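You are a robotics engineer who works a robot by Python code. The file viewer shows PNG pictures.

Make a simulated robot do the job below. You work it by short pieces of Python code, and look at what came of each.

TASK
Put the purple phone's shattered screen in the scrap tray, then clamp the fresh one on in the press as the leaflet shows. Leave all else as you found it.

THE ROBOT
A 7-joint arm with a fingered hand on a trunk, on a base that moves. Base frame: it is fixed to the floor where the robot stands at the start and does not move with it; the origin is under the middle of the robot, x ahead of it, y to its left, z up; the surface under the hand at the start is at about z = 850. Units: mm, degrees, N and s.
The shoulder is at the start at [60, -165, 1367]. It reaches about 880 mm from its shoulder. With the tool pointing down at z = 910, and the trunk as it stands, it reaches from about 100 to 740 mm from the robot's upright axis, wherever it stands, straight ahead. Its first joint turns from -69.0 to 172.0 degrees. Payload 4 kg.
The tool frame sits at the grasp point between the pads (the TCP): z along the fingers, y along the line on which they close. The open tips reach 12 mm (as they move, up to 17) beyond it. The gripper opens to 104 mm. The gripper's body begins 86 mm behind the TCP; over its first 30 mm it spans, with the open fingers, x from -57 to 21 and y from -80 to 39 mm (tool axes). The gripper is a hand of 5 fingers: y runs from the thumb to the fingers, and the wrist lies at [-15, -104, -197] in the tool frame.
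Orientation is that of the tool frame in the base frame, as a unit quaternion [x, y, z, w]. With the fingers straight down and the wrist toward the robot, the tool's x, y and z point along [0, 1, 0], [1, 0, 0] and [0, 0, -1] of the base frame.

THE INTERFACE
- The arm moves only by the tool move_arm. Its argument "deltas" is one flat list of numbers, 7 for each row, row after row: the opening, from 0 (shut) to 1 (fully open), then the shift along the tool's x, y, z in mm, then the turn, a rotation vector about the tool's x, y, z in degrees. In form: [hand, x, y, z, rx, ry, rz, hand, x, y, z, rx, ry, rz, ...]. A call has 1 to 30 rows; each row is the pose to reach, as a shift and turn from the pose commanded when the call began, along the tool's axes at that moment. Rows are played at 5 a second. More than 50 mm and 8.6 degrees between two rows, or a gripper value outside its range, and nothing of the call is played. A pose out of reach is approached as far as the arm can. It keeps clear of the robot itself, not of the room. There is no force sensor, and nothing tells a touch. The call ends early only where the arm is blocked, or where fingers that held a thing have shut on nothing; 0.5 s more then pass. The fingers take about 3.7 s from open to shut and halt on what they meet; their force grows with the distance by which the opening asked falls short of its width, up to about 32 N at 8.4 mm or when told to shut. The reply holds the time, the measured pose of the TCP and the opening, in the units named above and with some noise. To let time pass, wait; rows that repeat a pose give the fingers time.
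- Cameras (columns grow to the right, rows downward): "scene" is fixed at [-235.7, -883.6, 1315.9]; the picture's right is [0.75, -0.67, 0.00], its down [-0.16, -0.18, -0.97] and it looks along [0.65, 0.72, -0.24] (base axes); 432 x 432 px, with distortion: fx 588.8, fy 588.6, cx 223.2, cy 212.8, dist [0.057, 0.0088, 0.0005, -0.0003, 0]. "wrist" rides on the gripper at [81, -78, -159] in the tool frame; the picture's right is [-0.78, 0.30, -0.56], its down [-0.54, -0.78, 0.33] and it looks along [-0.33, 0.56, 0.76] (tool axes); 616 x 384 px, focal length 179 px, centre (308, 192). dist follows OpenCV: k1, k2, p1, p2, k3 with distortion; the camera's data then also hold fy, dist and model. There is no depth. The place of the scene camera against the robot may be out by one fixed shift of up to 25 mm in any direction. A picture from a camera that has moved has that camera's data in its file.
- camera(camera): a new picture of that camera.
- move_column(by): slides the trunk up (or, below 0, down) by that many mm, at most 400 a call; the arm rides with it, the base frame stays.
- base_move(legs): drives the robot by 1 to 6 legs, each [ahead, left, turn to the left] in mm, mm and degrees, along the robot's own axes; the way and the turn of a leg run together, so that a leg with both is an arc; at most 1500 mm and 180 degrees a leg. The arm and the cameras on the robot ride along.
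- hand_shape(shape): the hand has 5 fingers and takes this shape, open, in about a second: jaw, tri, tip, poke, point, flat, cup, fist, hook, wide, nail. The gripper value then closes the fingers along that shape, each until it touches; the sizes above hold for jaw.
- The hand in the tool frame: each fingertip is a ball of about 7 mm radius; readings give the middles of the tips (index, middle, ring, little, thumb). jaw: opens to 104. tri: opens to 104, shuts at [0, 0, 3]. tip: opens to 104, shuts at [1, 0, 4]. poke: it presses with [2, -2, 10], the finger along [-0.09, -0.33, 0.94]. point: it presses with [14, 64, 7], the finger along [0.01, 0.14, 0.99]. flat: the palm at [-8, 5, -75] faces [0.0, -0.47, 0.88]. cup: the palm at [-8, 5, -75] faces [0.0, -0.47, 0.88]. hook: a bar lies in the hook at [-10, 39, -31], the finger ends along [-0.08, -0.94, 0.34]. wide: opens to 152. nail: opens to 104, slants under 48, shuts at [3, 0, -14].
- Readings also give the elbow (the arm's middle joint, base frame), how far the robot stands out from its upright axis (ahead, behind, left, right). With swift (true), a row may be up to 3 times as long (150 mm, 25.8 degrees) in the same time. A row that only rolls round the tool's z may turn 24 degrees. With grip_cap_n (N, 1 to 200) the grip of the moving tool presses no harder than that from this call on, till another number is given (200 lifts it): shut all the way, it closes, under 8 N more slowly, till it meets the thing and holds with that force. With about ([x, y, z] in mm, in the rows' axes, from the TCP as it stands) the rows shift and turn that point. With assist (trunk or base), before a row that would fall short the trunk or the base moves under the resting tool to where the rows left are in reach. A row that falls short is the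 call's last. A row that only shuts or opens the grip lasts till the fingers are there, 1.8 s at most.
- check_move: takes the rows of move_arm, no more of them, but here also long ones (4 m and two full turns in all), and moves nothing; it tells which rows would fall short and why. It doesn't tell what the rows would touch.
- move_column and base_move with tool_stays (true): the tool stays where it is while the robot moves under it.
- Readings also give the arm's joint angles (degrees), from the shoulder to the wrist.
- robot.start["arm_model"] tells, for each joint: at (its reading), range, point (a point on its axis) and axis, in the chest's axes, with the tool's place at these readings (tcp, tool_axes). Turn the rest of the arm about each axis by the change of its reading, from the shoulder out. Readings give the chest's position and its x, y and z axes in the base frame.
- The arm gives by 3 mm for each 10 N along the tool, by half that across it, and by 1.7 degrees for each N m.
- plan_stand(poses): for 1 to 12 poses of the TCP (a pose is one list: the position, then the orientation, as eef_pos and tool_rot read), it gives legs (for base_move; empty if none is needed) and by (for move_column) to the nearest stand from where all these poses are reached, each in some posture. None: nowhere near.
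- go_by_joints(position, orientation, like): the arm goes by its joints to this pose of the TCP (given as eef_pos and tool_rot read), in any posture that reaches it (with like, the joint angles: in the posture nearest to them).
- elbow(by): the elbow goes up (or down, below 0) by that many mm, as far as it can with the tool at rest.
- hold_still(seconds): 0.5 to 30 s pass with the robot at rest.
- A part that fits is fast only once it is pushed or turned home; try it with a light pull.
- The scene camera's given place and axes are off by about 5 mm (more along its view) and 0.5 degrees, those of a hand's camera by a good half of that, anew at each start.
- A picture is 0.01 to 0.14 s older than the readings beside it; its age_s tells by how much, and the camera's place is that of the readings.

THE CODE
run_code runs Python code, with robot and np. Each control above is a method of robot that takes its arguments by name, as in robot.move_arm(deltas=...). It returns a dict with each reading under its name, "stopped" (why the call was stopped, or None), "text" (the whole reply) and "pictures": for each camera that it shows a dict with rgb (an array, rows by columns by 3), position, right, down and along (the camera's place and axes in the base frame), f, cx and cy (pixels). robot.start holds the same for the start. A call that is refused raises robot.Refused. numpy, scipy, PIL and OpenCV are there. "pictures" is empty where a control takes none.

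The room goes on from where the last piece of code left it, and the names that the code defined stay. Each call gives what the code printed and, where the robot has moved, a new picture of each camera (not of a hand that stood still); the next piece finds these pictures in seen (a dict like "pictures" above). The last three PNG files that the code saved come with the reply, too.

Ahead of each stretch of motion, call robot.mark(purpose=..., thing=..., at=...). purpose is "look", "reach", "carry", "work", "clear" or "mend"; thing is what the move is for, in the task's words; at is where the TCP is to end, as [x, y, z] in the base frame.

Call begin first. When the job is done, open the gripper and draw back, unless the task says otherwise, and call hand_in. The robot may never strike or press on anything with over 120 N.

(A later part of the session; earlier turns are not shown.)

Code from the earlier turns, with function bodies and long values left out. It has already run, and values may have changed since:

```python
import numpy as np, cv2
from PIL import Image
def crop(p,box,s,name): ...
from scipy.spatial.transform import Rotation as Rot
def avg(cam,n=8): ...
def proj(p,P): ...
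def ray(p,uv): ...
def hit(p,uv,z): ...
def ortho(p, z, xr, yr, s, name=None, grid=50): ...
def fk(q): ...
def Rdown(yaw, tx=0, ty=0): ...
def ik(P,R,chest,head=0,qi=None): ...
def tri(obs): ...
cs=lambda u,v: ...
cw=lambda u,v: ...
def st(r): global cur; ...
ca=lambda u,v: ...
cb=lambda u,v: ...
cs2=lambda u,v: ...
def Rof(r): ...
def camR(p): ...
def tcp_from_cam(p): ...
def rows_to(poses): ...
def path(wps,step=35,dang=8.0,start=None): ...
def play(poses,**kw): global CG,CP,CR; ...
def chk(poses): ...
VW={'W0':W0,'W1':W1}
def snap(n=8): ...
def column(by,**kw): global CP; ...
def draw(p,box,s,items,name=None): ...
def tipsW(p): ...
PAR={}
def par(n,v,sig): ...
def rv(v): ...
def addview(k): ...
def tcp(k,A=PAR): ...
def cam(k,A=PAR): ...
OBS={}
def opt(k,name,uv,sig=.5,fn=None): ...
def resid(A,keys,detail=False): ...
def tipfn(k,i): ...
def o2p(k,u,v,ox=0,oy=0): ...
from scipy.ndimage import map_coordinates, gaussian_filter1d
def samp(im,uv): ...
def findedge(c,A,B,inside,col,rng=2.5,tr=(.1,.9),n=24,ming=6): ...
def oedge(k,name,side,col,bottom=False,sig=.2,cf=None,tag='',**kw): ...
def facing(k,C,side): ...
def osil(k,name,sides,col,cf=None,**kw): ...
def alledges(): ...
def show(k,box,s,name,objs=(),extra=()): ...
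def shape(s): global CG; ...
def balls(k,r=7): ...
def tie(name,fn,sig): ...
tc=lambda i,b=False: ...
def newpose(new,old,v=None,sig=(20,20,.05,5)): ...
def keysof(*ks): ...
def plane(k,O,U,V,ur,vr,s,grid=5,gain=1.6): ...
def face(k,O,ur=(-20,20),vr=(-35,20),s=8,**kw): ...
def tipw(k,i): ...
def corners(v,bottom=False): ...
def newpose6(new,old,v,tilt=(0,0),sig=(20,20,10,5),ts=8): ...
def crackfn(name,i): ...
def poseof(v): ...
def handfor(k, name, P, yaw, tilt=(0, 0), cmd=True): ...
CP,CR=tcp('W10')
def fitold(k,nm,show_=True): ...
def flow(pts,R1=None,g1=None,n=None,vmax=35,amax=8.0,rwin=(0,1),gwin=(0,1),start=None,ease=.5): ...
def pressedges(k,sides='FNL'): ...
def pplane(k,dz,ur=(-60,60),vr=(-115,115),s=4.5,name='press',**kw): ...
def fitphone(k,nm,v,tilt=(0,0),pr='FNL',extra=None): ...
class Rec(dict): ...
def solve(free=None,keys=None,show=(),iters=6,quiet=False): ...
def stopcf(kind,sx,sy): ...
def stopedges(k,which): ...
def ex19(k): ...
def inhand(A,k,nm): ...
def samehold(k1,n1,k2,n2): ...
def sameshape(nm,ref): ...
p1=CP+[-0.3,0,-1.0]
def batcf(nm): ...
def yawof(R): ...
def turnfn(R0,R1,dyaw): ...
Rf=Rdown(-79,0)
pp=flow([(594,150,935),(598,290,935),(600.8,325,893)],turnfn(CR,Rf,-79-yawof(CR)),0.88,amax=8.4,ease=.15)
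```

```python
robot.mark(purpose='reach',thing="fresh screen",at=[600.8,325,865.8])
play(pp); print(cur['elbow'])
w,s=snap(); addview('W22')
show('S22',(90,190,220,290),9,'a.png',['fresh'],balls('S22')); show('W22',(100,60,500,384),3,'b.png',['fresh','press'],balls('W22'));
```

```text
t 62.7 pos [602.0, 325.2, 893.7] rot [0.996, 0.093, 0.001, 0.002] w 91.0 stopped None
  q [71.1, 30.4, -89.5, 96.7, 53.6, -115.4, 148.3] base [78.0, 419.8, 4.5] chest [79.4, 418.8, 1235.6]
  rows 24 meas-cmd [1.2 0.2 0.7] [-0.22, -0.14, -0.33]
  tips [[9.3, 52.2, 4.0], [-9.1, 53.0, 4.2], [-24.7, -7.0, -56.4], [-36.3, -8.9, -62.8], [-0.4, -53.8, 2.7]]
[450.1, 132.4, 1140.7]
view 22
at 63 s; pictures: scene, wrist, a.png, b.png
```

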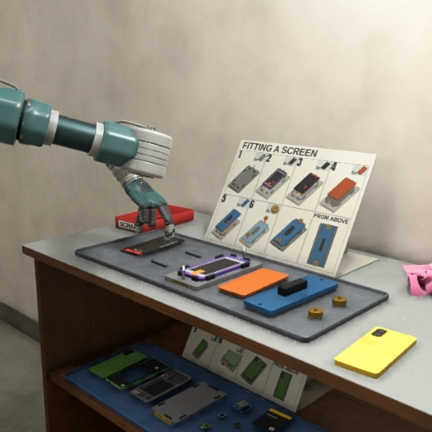

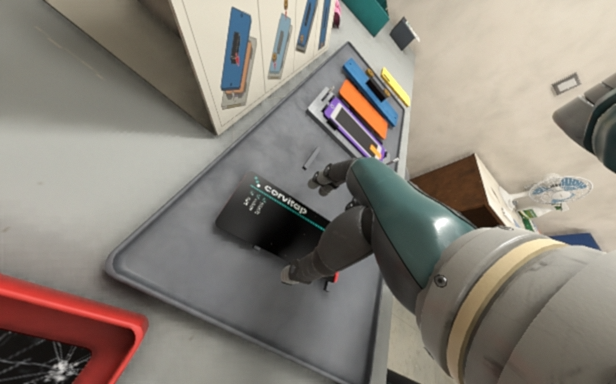

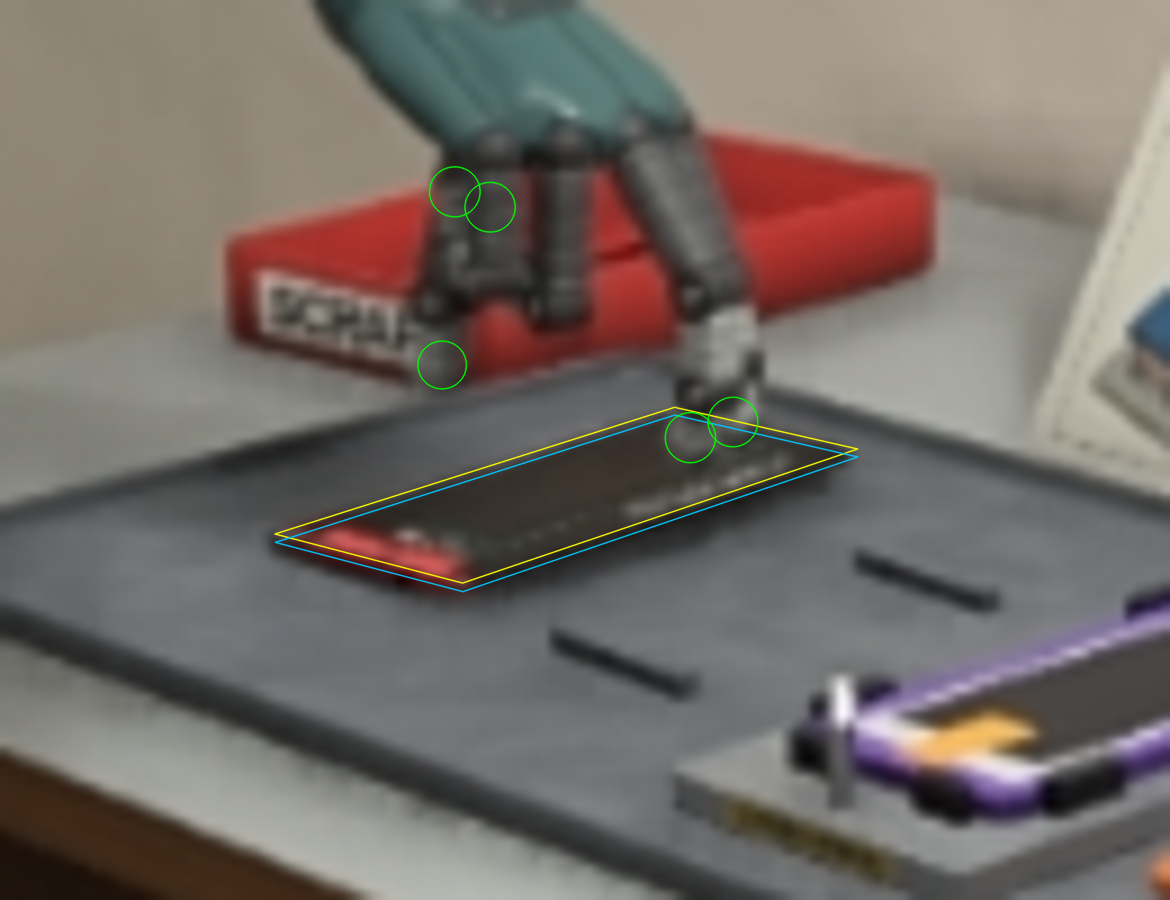

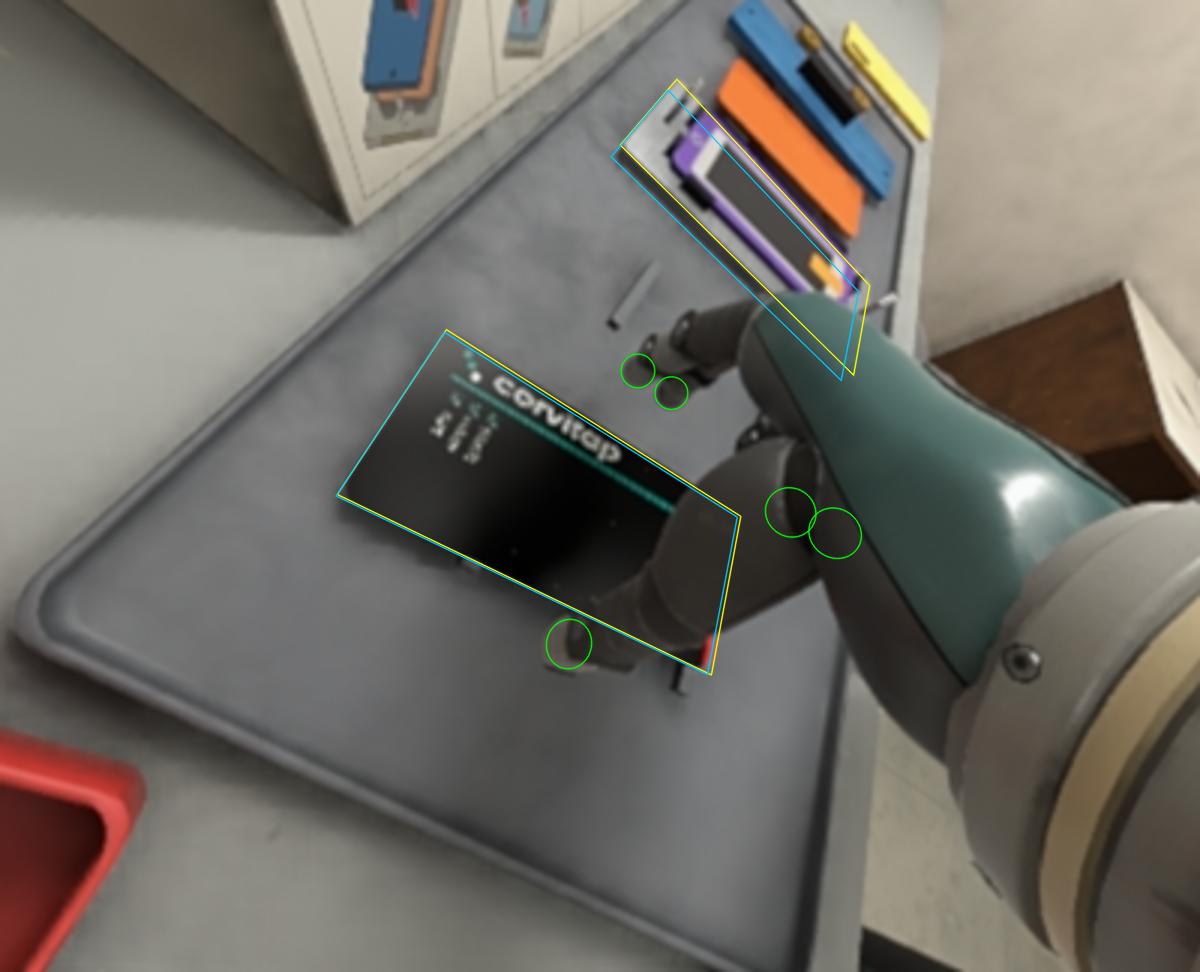

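```python
k='W22'
for key in list(OBS):
    if key[1].startswith('freshN'): o=OBS[key]; OBS[key]=o[:4]+(.45,)+o[5:]
for it in range(2):
    osil(k,'fresh','F','dark'); osil(k,'fresh','R','dark',tr=(.06,.6),rng=1.8); osil(k,'fresh','L','dark',tr=(.45,.95),rng=1.8)
    oedge(k,'press','F','bright',rng=1.5); oedge(k,'press','L','bright',tr=(.45,.95),rng=1.5)
    for s_ in 'FRL': oedge(k,'bat',s_,'dark',cf=batcf('phone21'),rng=1.2,sig=.3)
    osil(k,'pad','FR','orange',sig=.4); 
    opt(k,'stipN',(100+(893+.5)/3-.5,60+(297+.5)/3-.5),.7)
    solve(show=['wm','wi','vW22','press','stops','bat','phone21','fresh','pad','plate','old'] if it else ())
print(tcp(k)[0]-CP, yawof(tcp(k)[1]))
ortho(cam(k),859,(490,720),(150,440),4,'a.png',grid=20)
P,R=poseof(PAR['fresh'])
Image.fromarray(np.hstack([pplane(kk,0,name='fresh',grid=10,gain=1.5,s=4) for kk in('W1','W22','W19')])).save('b.png')
```

```text
no edge ('W22', 'batF')
rms 0.62 n 779 bad [(('S0', 'oldNb'), [-4.8, -0.8]), (('S16', 'phone17Nb'), [2.4, 3.0]), (('W19', 'phone19Rb'), [3.1, -1.3])]
wm [1.83, -2.31, -0.51, -0.27, -0.21, 0.35] +- [0.32, 0.39, 0.54, 0.07, 0.08, 0.05]
wi [-0.0004, -0.3633, -0.3544, 0.0002] +- [0.002, 0.275, 0.23, 0.001]
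vW22 [0.06, 0.16, -0.3, 0.05, 0.02, 0.13] +- [0.39, 0.41, 0.34, 0.07, 0.08, 0.06]
press [592.93, 72.82, 863.24, 4.45, 215.73, 103.94, 10.0] +- [0.24, 0.23, 0.39, 0.06, 0.3, 0.19, 2.0]
stops [37.97, 81.46, 5.85, 9.34, 56.0, 24.0, 21.5, 16.0] +- [0.1, 0.14, 0.12, 0.31, 1.0, 1.0, 1.0, 1.0]
bat [-0.08, -0.24, -0.46, 116.43, 53.91] +- [0.26, 0.11, 0.22, 0.48, 0.21]
phone21 [593.52, 72.67, 870.8, 4.49, 162.69, 74.24, 6.39, 0.23, -0.08] +- [0.31, 0.3, 0.48, 0.19, 0.4, 0.22, 0.34, 0.38, 0.23]
fresh [600.83, 324.83, 862.5, 10.84, 163.69, 73.89, 2.27] +- [0.27, 0.28, 0.41, 0.1, 0.34, 0.27, 0.33]
pad [604.07, -42.26, 864.57, 7.47, 160.35, 74.18, 3.36] +- [0.33, 0.31, 0.44, 0.09, 0.31, 0.37, 0.55]
plate [611.8, -143.89, 868.95, 2.43, 213.47, 74.93, 8.4] +- [0.52, 0.4, 0.58, 0.15, 0.79, 0.55, 0.58]
old [572.91, 214.76, 869.52, 7.47, 161.35, 74.13, 2.35] +- [0.26, 0.26, 0.52, 0.1, 0.42, 0.25, 0.38]
[ 1.2 -0.2  0.7] -79.12434967771385
at 63 s; pictures: a.png, b.png
```

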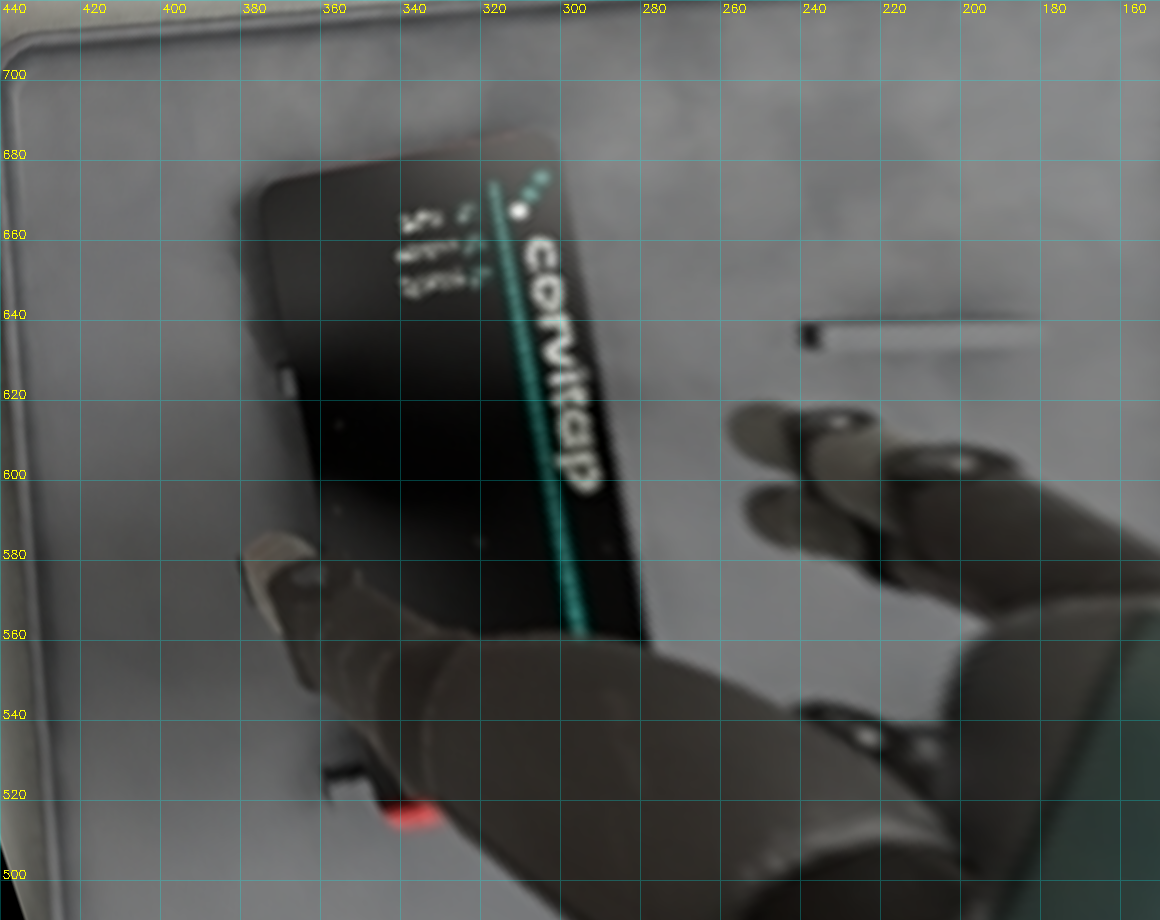

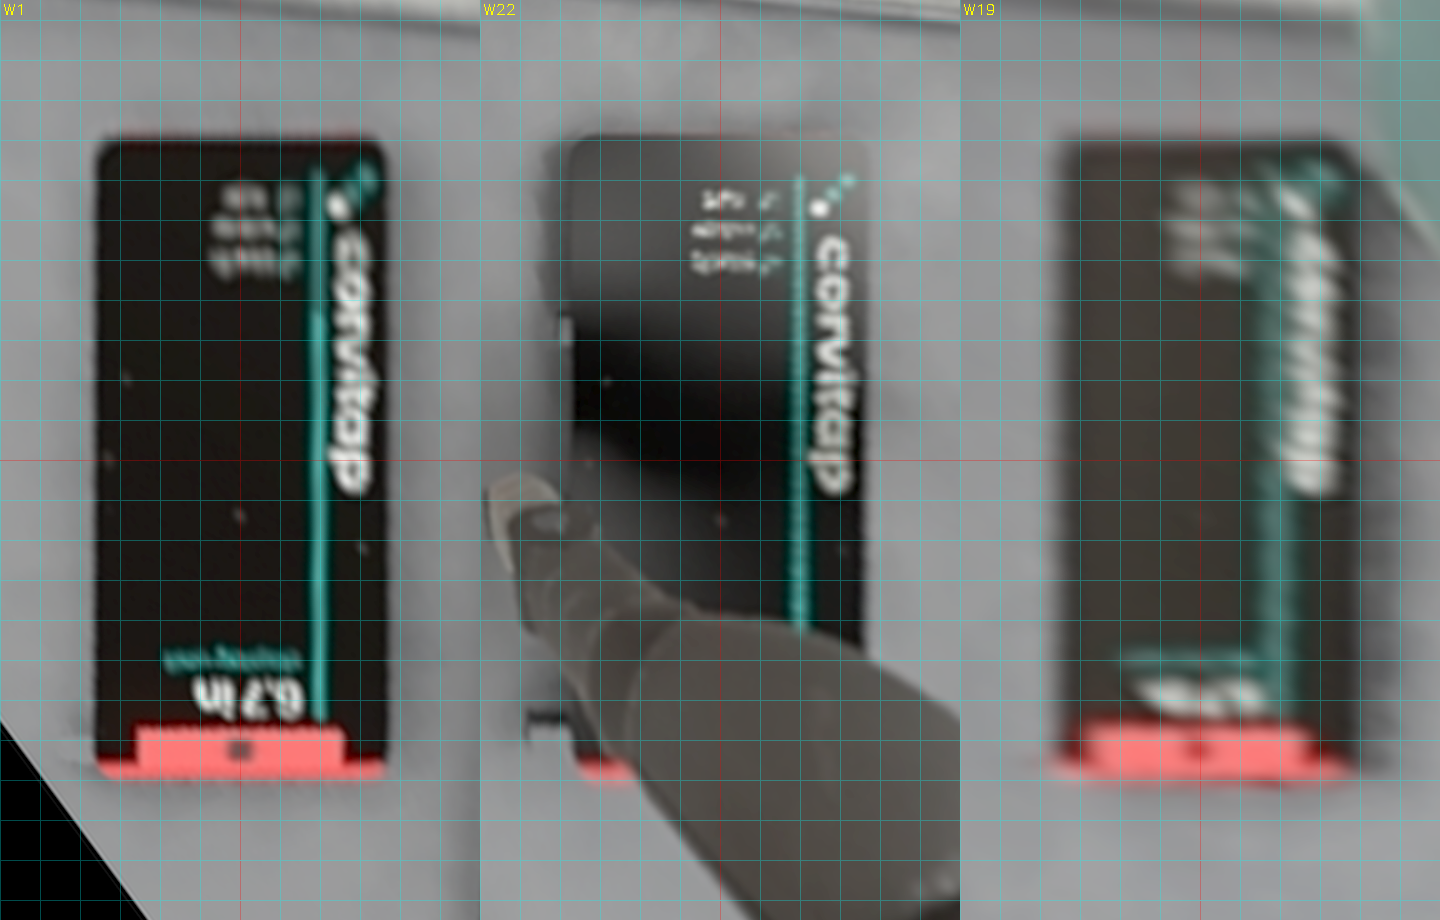

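```python
# the red end's edge was biased by its shadow: use the red colour there, and the known length
for key in list(OBS):
    if key[1].startswith('freshN'): OBS.pop(key); osil(key[0],'fresh','N','red',sig=.45,rng=3.5)
tie('sameL',lambda A:A['old'][4]-A['fresh'][4],.2)
solve(show=['fresh','old','press','phone21'])
Rf=Rdown(-79.0,0); p1=np.array([600.5,325.2,865.0])
play(flow([p1],Rf,0.84,vmax=10))
w,s=snap(); addview('W23')
def ex22(k,nm='fresh'):
    osil(k,nm,'F','dark'); osil(k,nm,'R','dark',tr=(.06,.4),rng=1.8); osil(k,nm,'L','dark',tr=(.55,.95),rng=1.8)
    oedge(k,'press','F','bright',rng=1.5); oedge(k,'press','L','bright',tr=(.45,.95),rng=1.5); osil(k,'pad','FR','orange',sig=.4)
    for s_ in 'RL': oedge(k,'bat',s_,'dark',cf=batcf('phone21'),rng=1.2,sig=.3)
for it in range(2): ex22('W23'); solve(['vW23'],keysof('W23'),show='all' if it else ())
P,R=tcp('W23'); print(P,P-CP); print((corners(PAR['fresh'])-P)@R)
show('S23',(90,190,220,290),9,'a.png',['fresh'],balls('S23')); show('W23',(195,130,395,330),5,'b.png',['fresh'],balls('W23'));
```

```text
rms 0.6 n 780 bad [(('S0', 'oldNb'), [-4.8, -0.8]), (('S16', 'phone17Nb'), [2.4, 3.0]), (('W19', 'phone19Rb'), [3.1, -1.3])]
fresh [602.06, 325.05, 862.46, 10.81, 161.27, 73.93, 2.22] +- [0.27, 0.28, 0.41, 0.1, 0.3, 0.27, 0.33]
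old [572.87, 214.77, 869.5, 7.47, 161.3, 74.15, 2.32] +- [0.23, 0.26, 0.5, 0.1, 0.32, 0.25, 0.38]
press [592.92, 72.84, 863.23, 4.45, 215.7, 103.91, 10.0] +- [0.23, 0.23, 0.39, 0.06, 0.3, 0.19, 2.0]
phone21 [593.52, 72.69, 870.79, 4.49, 162.69, 74.23, 6.39, 0.23, -0.08] +- [0.31, 0.3, 0.47, 0.19, 0.4, 0.22, 0.34, 0.38, 0.23]
t 63.9 pos [601.3, 325.8, 866.5] rot [0.995, 0.096, 0.002, 0.002] w 86.9 stopped None
  q [71.0, 29.5, -94.1, 94.4, 53.8, -110.8, 149.8] base [78.0, 419.8, 4.5] chest [78.7, 418.7, 1235.7]
  rows 4 meas-cmd [0.8 0.6 1.5] [-0.21, -0.25, 0.02]
  tips [[9.2, 50.7, 3.8], [-9.5, 50.9, 3.8], [-24.7, -7.0, -56.4], [-36.3, -8.9, -62.8], [-0.1, -50.4, 1.8]]
view 23
rms 1.92 n 18 bad [(('W23', 'freshLb'), [0.6, -7.5])]
vW23 [-0.34, -0.11, -0.86, 0.07, -0.0, 0.02] +- [0.11, 0.18, 0.28, 0.06, 0.07, 0.04]
[601.5 325.2 865.7] [1.  0.  0.7]
[[ 81.3 -36.3   3.3]
 [ 80.9  37.6   3.6]
 [-80.3  36.9   3.2]
 [-80.  -37.1   3. ]]
at 64 s; pictures: scene, wrist, a.png, b.png
```

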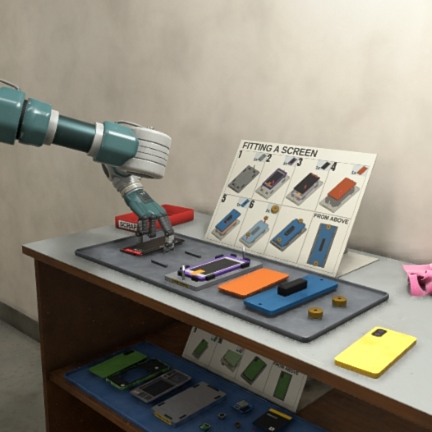

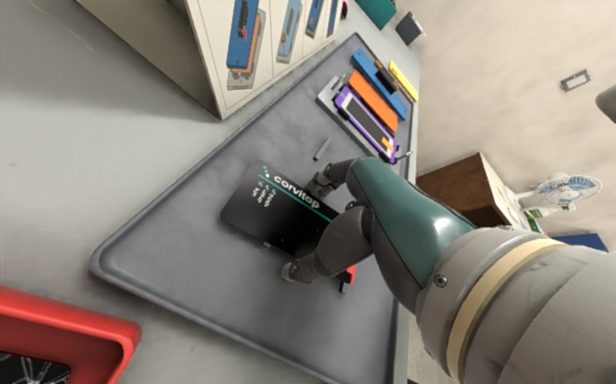

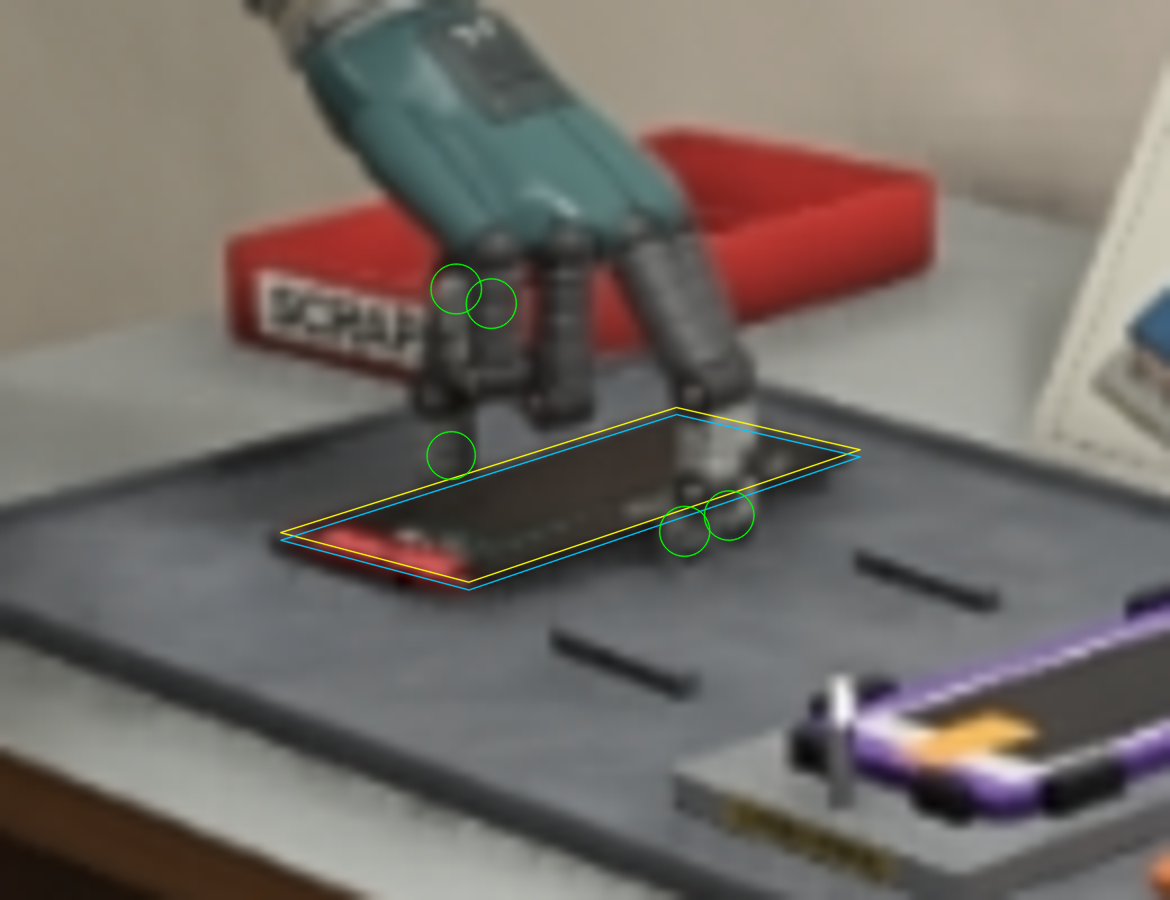

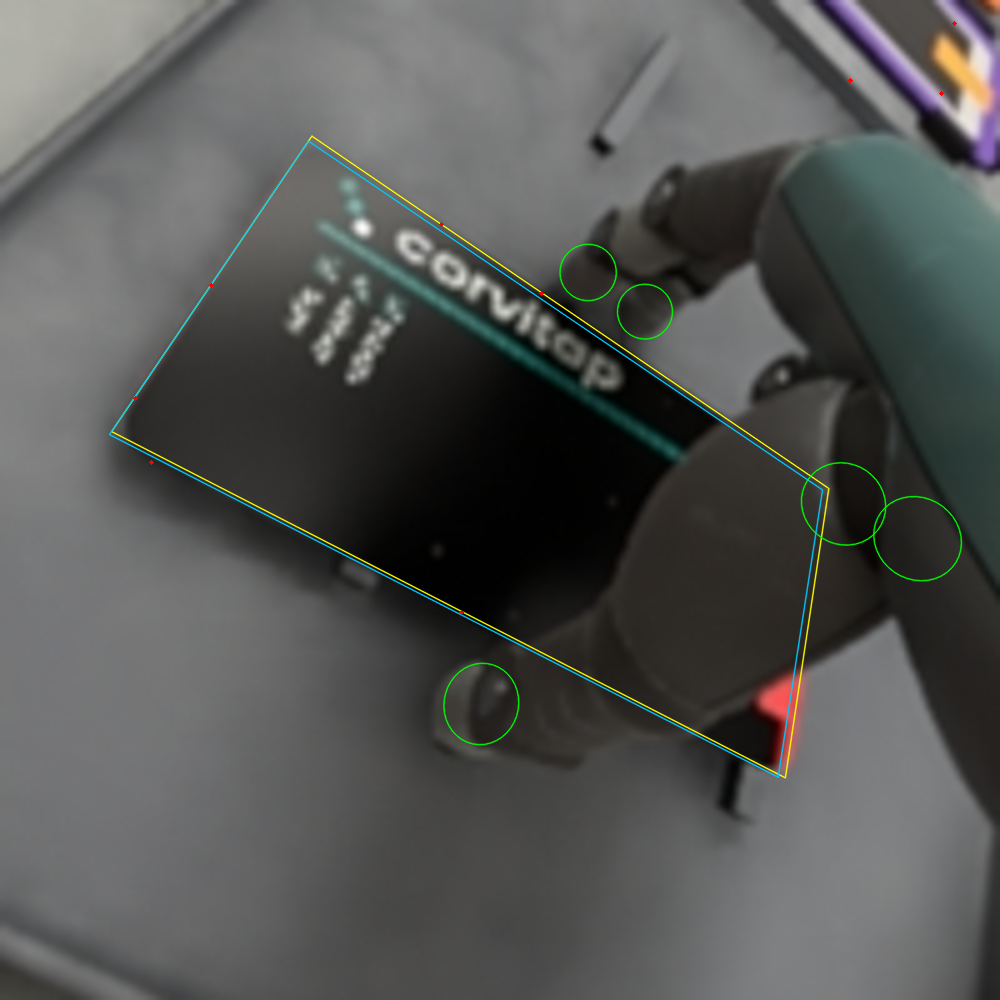

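```python
p1=CP+[0.3,0,-0.7]
play([(p1,Rf,0.78),(p1,Rf,0.55),(p1,Rf,0.55),(p1,Rf,0.55)],grip_cap_n=7)
if not cur['stopped'] and cur['grip_width']>67:
    robot.mark(purpose='carry',thing="fresh screen",at=[593,73,877])
    play(path([(p1+[0,0,2],Rf,.55,2),(p1+[0,0,10],Rf,0.55,4)]))
w,s=snap(); addview('W24')
show('S24',(90,190,220,290),9,'a.png'); show('W24',(195,130,395,330),5,'b.png',[],balls('W24'));
```

```text
t 65.4 pos [601.5, 325.4, 866.5] rot [0.995, 0.096, 0.002, 0.001] w 73.3 stopped None
  q [71.0, 29.5, -94.1, 94.3, 53.8, -110.7, 149.6] base [78.0, 419.8, 4.5] chest [78.5, 418.8, 1235.7]
  rows 4 meas-cmd [0.7 0.2 2.2] [-0.09, -0.24, 0.02]
  tips [[8.7, 43.0, 4.0], [-9.5, 44.1, 4.2], [-24.3, -6.2, -63.8], [-37.1, -7.5, -69.7], [0.1, -41.6, 2.5]]
t 66.5 pos [601.1, 324.2, 875.4] rot [0.995, 0.096, 0.002, 0.001] w 72.0 stopped None
  q [71.7, 29.9, -93.4, 95.4, 54.4, -111.8, 149.6] base [78.0, 419.8, 4.5] chest [78.9, 418.6, 1235.6]
  rows 3 meas-cmd [ 0.3 -1.   1.1] [-0.09, -0.24, 0.02]
  tips [[7.3, 42.7, 4.6], [-9.5, 44.1, 4.2], [-25.2, -5.2, -64.6], [-37.3, -5.2, -70.0], [0.7, -42.7, 2.7]]
view 24
at 67 s; pictures: scene, wrist, a.png, b.png
```

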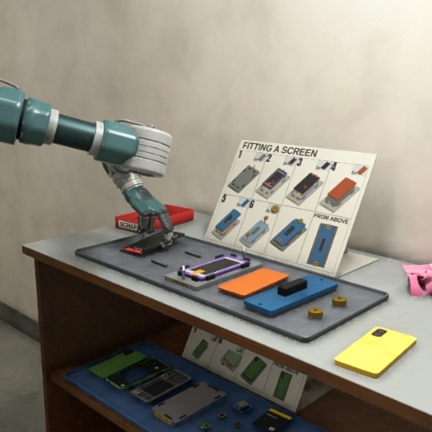

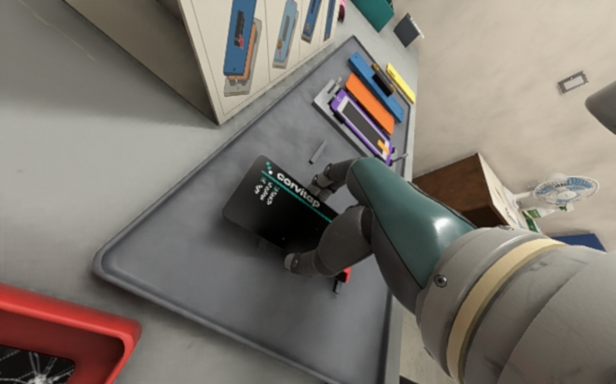

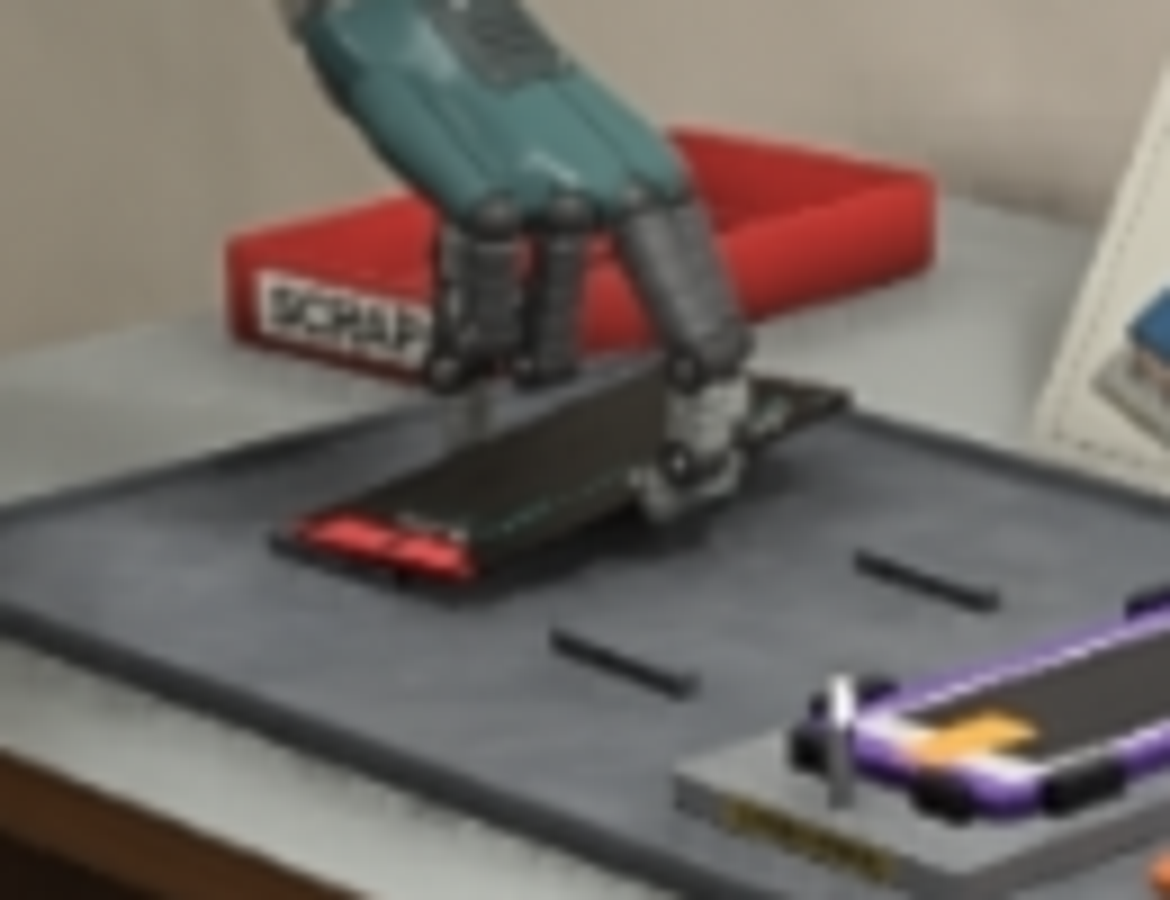

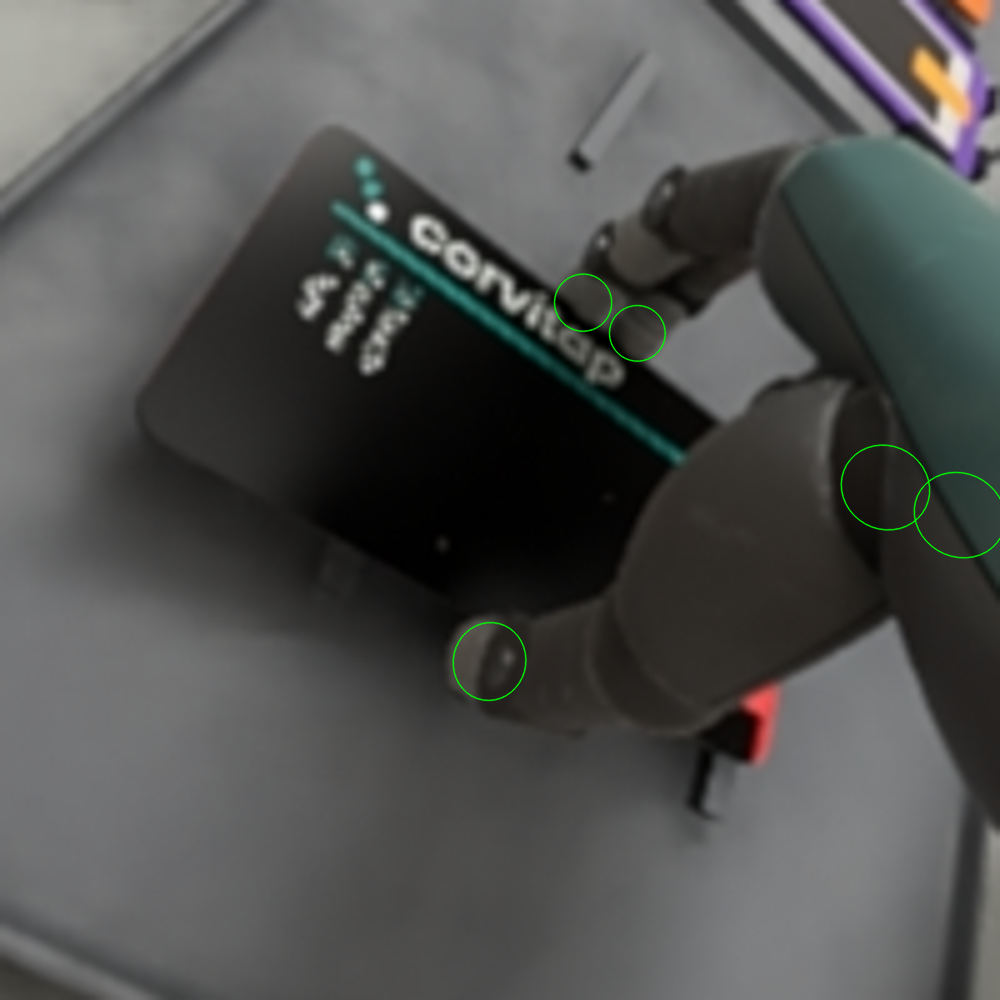

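```python
# printed marks on the film, in the screen's own frame
def blob(k,P,r=2.5,dark=False,iters=4):
    c=cam(k); uv=proj(c,np.array([P]))[0]; im=c['rgb'].astype(float).mean(-1)
    for _ in range(iters):
        s=np.arange(-r,r+.01,.25); U,V=np.meshgrid(uv[0]+s,uv[1]+s); v=map_coordinates(im,[V,U],order=3); m=(U-uv[0])**2+(V-uv[1])**2<=r*r
        if dark: v=-v
        lo,hi=np.percentile(v[m],25),v[m].max(); wgt=np.clip(v-(lo+.45*(hi-lo)),0,None)*m; uv=np.array([(U*wgt).sum(),(V*wgt).sum()])/wgt.sum()
    return uv
MK={'mdot':(62.3,-24.8),'msp1':(-16,0),'msp2':(-23.5,-30.5),'mcam':(-73.3,0)}
for n,v in MK.items(): par(n,v,3)
def mkfn(nm,m): return lambda A:(lambda P,R:P+R@[*A[m],0])(*poseof(A[nm]))
par('mline',[-20.0],3)
def linefn(nm): return lambda A:(lambda P,R:np.array([P+R@[70,A['mline'][0],0],P+R@[-60,A['mline'][0],0]]))(*poseof(A[nm]))
def oline(k,nm,tr=(.15,.6)):
    c=cam(k); A_,B_=linefn(nm)(PAR); uv=proj(c,A_+np.outer(np.linspace(*tr,30),B_-A_)); d=uv[-1]-uv[0]; d/=np.linalg.norm(d); nn=np.array([-d[1],d[0]])
    s=np.arange(-3,3.01,.2); v=samp(c['rgb'],uv[:,None]+s[None,:,None]*nn); v=v[...,1]-v[...,0]; wgt=np.clip(v-.5*v.max(1,keepdims=True),0,None)+1e-9; y=(wgt*s).sum(1)/wgt.sum(1); x=(uv-uv[0])@d; f=np.polyfit(x,y,1); xe=x[[0,-1]]
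    OBS[(k,nm+'line')]=('e',k,linefn(nm),uv[0]+np.outer(xe,d)+np.outer(np.polyval(f,xe),nn),.25)
OBS.pop(('W23','freshLb'))
for k in('W1','W22','W23'):
    for m in('mdot','msp1','msp2'): opt(k,'fresh'+m,blob(k,mkfn('fresh',m)(PAR),2),.25,mkfn('fresh',m))
    oline(k,'fresh')
opt('W1','freshmcam',blob('W1',mkfn('fresh','mcam')(PAR),3.5,True),.3,mkfn('fresh','mcam'))
solve(show=['fresh','vW23','mdot','msp1','msp2','mcam','mline']); print(tcp('W23')[0])
k='W24'; nm='fresh24'; newpose6(nm,'fresh',[601.5,324.5,871.5,10.8],(0,-6))
c5=lambda u,v:(195+(u+.5)/5-.5,130+(v+.5)/5-.5)
for m,uv in{'mdot':(377,212),'msp1':(442,544),'msp2':(608,497)}.items(): opt(k,nm+m,c5(*uv),.3,mkfn(nm,m))
def bg22(k):
    oedge(k,'press','F','bright',rng=1.5); oedge(k,'press','L','bright',tr=(.45,.95),rng=1.5); osil(k,'pad','FR','orange',sig=.4)
    for s_ in 'RL': oedge(k,'bat',s_,'dark',cf=batcf('phone21'),rng=1.2,sig=.3)
for it in range(3):
    bg22(k); solve(['v'+k,nm],keysof(k,'S24'))
    oline(k,nm); osil(k,nm,'F','dark'); osil(k,nm,'R','dark',tr=(.06,.4),rng=1.8); osil('S24',nm,'L','dark',rng=2,sig=.25); osil('S24',nm,'F','dark',rng=2,sig=.25,tr=(.55,.92)); osil('S24',nm,'R','dark',rng=2,sig=.3,tr=(.04,.2))
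    solve(['v'+k,nm],keysof(k,'S24'),show='all' if it==2 else ())
P,R=tcp(k); print(P,P-CP); print(corners(PAR[nm])); print((corners(PAR[nm])-P)@R)
Image.fromarray(np.vstack([g_ for g_ in [draw(cam(kk),(112,224,192,262),14,[('poly',corners(PAR[n_]))] if ov else []) for kk,n_,ov in(('S23','fresh',0),('S24',nm,0))]])).save('a.png')
```

```text
rms 0.6 n 822 bad [(('S0', 'oldNb'), [-4.8, -0.8]), (('S16', 'phone17Nb'), [2.3, 3.0]), (('W19', 'phone19Rb'), [3.1, -1.3])]
fresh [602.17, 325.0, 862.51, 10.81, 161.44, 74.01, 2.26] +- [0.22, 0.23, 0.39, 0.09, 0.27, 0.24, 0.29]
vW23 [-0.19, 0.02, -0.77, 0.07, -0.0, 0.02] +- [0.3, 0.33, 0.3, 0.06, 0.07, 0.05]
mdot [61.94, -24.37] +- [0.22, 0.23]
msp1 [-15.86, 0.16] +- [0.27, 0.21]
msp2 [-23.31, -30.46] +- [0.27, 0.23]
mcam [-73.78, 0.08] +- [0.38, 0.34]
mline [-19.49] +- [0.17]
[601.7 325.4 865.8]
no edge ('W24', 'fresh24Fb')
no edge ('W24', 'fresh24Rb')
no edge ('S24', 'fresh24L')
no edge ('S24', 'fresh24F')
no edge ('W24', 'fresh24Fb')
no edge ('W24', 'fresh24Rb')
no edge ('S24', 'fresh24L')
no edge ('S24', 'fresh24F')
no edge ('W24', 'fresh24Fb')
no edge ('W24', 'fresh24Rb')
no edge ('S24', 'fresh24L')
no edge ('S24', 'fresh24F')
rms 1.29 n 22 bad [(('W24', 'fresh24msp2'), [-3.5, 0.4]), (('W24', 'fresh24line'), [-3.1, 2.4])]
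vW24 [0.26, 0.05, -0.15, 0.04, -0.0, 0.05] +- [0.3, 0.4, 0.32, 0.06, 0.07, 0.06]
fresh24 [628.21, 359.67, 888.59, -7.78, 161.44, 74.01, 2.26, -47.27, -44.09] +- [0.47, 0.5, 0.66, 0.45, 0.05, 0.05, 0.05, 0.67, 0.33]
[601.1 324.2 875. ] [ 0.3 -1.   0.7]
[[704.  398.5 913.9]
 [676.1 350.4 962.8]
 [552.5 320.9 863.3]
 [580.3 368.9 814.4]]
[[115.3 -53.1 -38.8]
 [ 78.9 -11.1 -87.7]
 [-48.4  -6.   11.5]
 [-12.  -48.   60.4]]
at 67 s; pictures: a.png
```

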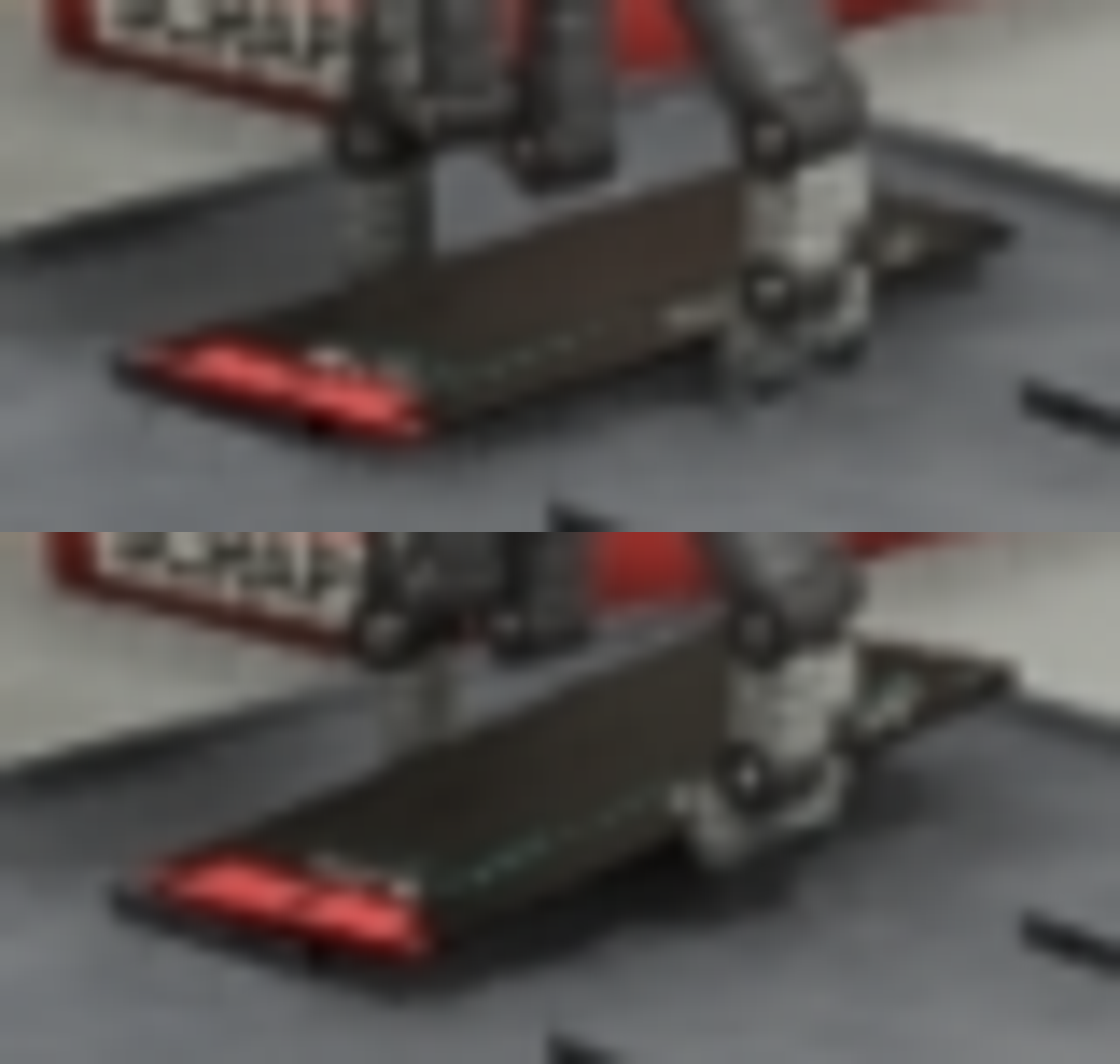

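```python
par('msp3',[18.5,28],3)
for kk in('W1','W22','W23'): opt(kk,'freshmsp3',blob(kk,mkfn('fresh','msp3')(PAR),2),.25,mkfn('fresh','msp3'))
solve(['msp3'],keysof('W1','W22','W23'),show='all')
def clear(*ks):
    for key in keysof(*ks): OBS.pop(key)
def fitfresh(k,nm,v,tilt,bg,first=None):
    sk='S'+k[1:]; clear(k,sk); newpose6(nm,'fresh',v,tilt)
    if first:
        for m,uv in first.items(): opt(k,nm+m,uv,.3,mkfn(nm,m))
        solve([nm],keysof(k))
    for it in range(3):
        bg(k)
        for m in('mdot','msp1','msp3'): opt(k,nm+m,blob(k,mkfn(nm,m)(PAR),2.5 if m=='mdot' else 4),.25,mkfn(nm,m))
        oline(k,nm); osil(k,nm,'F','dark',sig=.3); osil(k,nm,'R','dark',tr=(.06,.4),rng=1.8); osil(sk,nm,'L','dark',rng=2,sig=.25); osil(sk,nm,'F','dark',rng=2,sig=.25,tr=(.55,.92)); osil(sk,nm,'R','dark',rng=2,sig=.3,tr=(.04,.2))
        solve(['v'+k,nm],keysof(k,sk),show='all' if it==2 else ())
    P,R=tcp(k); print(P,P-VW[k]['CP']); print((corners(PAR[nm])-P)@R)
fitfresh('W24','fresh24',[601.5,324.5,871.5,10.8],(0,-5),bg22,{'mdot':c5(377,212),'msp3':c5(442,544),'msp1':c5(608,497)})
print(corners(PAR['fresh24']))
show('S24',(105,210,205,275),11,'a.png',['fresh24'],balls('S24')); show('W24',(195,130,395,330),5,'b.png',['fresh24'],balls('W24'));
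```

```text
rms 0.56 n 172 bad []
msp3 [18.69, 28.64] +- [0.17, 0.16]
rms 0.65 n 30 bad []
vW24 [0.34, -0.02, -0.17, 0.04, 0.01, 0.04] +- [0.29, 0.37, 0.28, 0.06, 0.07, 0.06]
fresh24 [602.01, 323.17, 872.38, 10.49, 161.44, 74.01, 2.27, -0.28, -5.45] +- [0.32, 0.36, 0.3, 0.19, 0.05, 0.05, 0.05, 0.42, 0.26]
[601.1 324.1 874.9] [ 0.3 -1.1  0.6]
[[ 81.4 -35.2  -4.9]
 [ 80.7  38.9  -5. ]
 [-80.1  37.4  10. ]
 [-79.4 -36.6  10.2]]
[[674.3 374.2 879.9]
 [687.7 301.4 880.2]
 [529.7 272.1 864.9]
 [516.3 344.9 864.5]]
at 67 s; pictures: a.png, b.png
```

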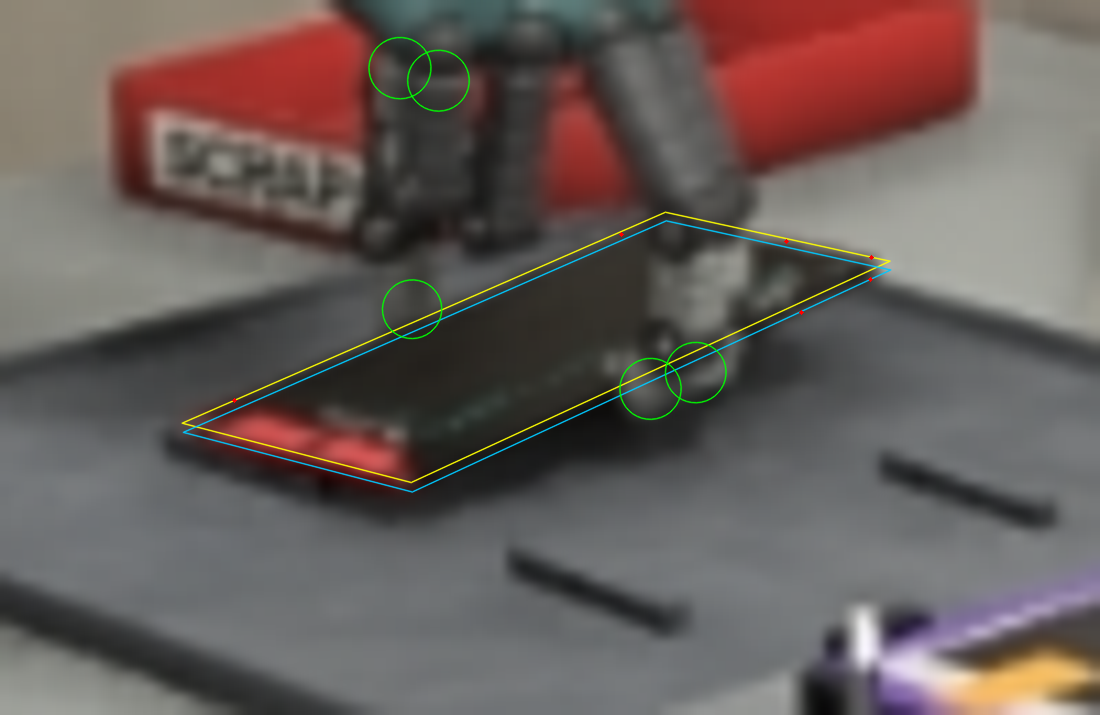

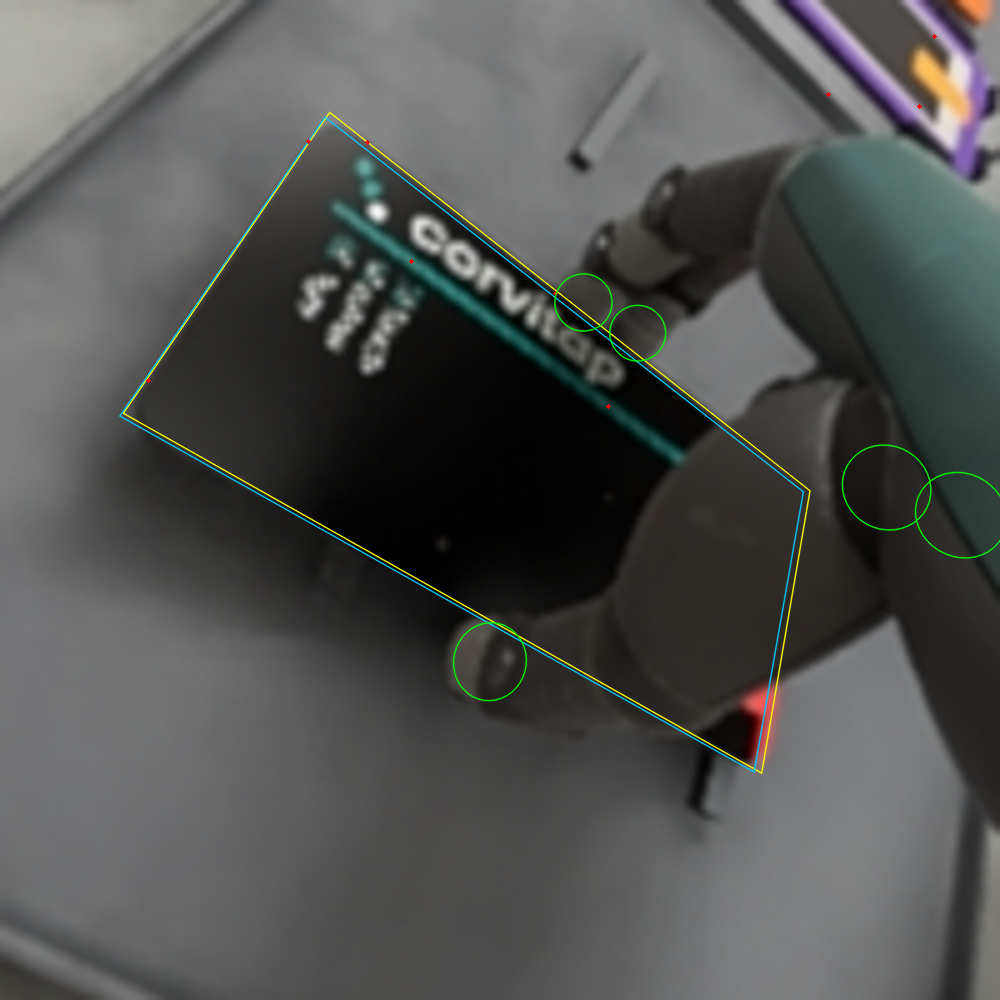

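```python
play(path([(CP+[0,0,14],Rf,0.55,5)]))
w,s=snap(); addview('W25')
def predict(k0,n0,k):
    p,R=inhand(PAR,k0,n0); P,Rh=tcp(k); Ro=Rh@R; Po=P+Rh@p; yaw=np.degrees(np.arctan2(Ro[1,0]-Ro[0,1],Ro[0,0]+Ro[1,1])); t=Rot.from_matrix(rv([0,0,yaw]).T@Ro).as_rotvec(degrees=True); return [*Po,yaw],t[:2]
fitfresh('W25','fresh25',*predict('W24','fresh24','W25'),bg22)
show('S25',(105,200,205,275),11,'a.png',['fresh25']); show('W25',(195,130,395,330),5,'b.png',['fresh25'],balls('W25'));
```

```text
t 67.6 pos [601.2, 325.3, 889.3] rot [0.995, 0.096, 0.002, 0.001] w 72.0 stopped None
  q [77.1, 29.9, -98.6, 96.4, 59.5, -109.7, 151.8] base [78.0, 419.8, 4.5] chest [79.1, 418.1, 1236.4]
  rows 3 meas-cmd [0.4 0.1 1. ] [-0.09, -0.24, 0.02]
  tips [[7.3, 42.7, 4.6], [-9.5, 44.1, 4.2], [-25.2, -5.2, -64.6], [-37.3, -5.2, -70.0], [0.7, -42.7, 2.7]]
view 25
rms 0.65 n 30 bad []
vW25 [0.48, 0.09, 0.22, 0.04, -0.02, 0.06] +- [0.3, 0.37, 0.29, 0.06, 0.07, 0.06]
fresh25 [602.56, 323.85, 886.49, 10.62, 161.44, 74.01, 2.26, -0.28, -5.62] +- [0.32, 0.37, 0.34, 0.21, 0.05, 0.05, 0.05, 0.42, 0.3]
[601.7 324.6 888.7] [ 0.9 -0.6  0.4]
[[ 81.4 -35.5  -5.3]
 [ 80.8  38.5  -5.5]
 [-79.9  37.3   9.9]
 [-79.3 -36.7  10.1]]
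at 68 s; pictures: scene, wrist, a.png, b.png
```

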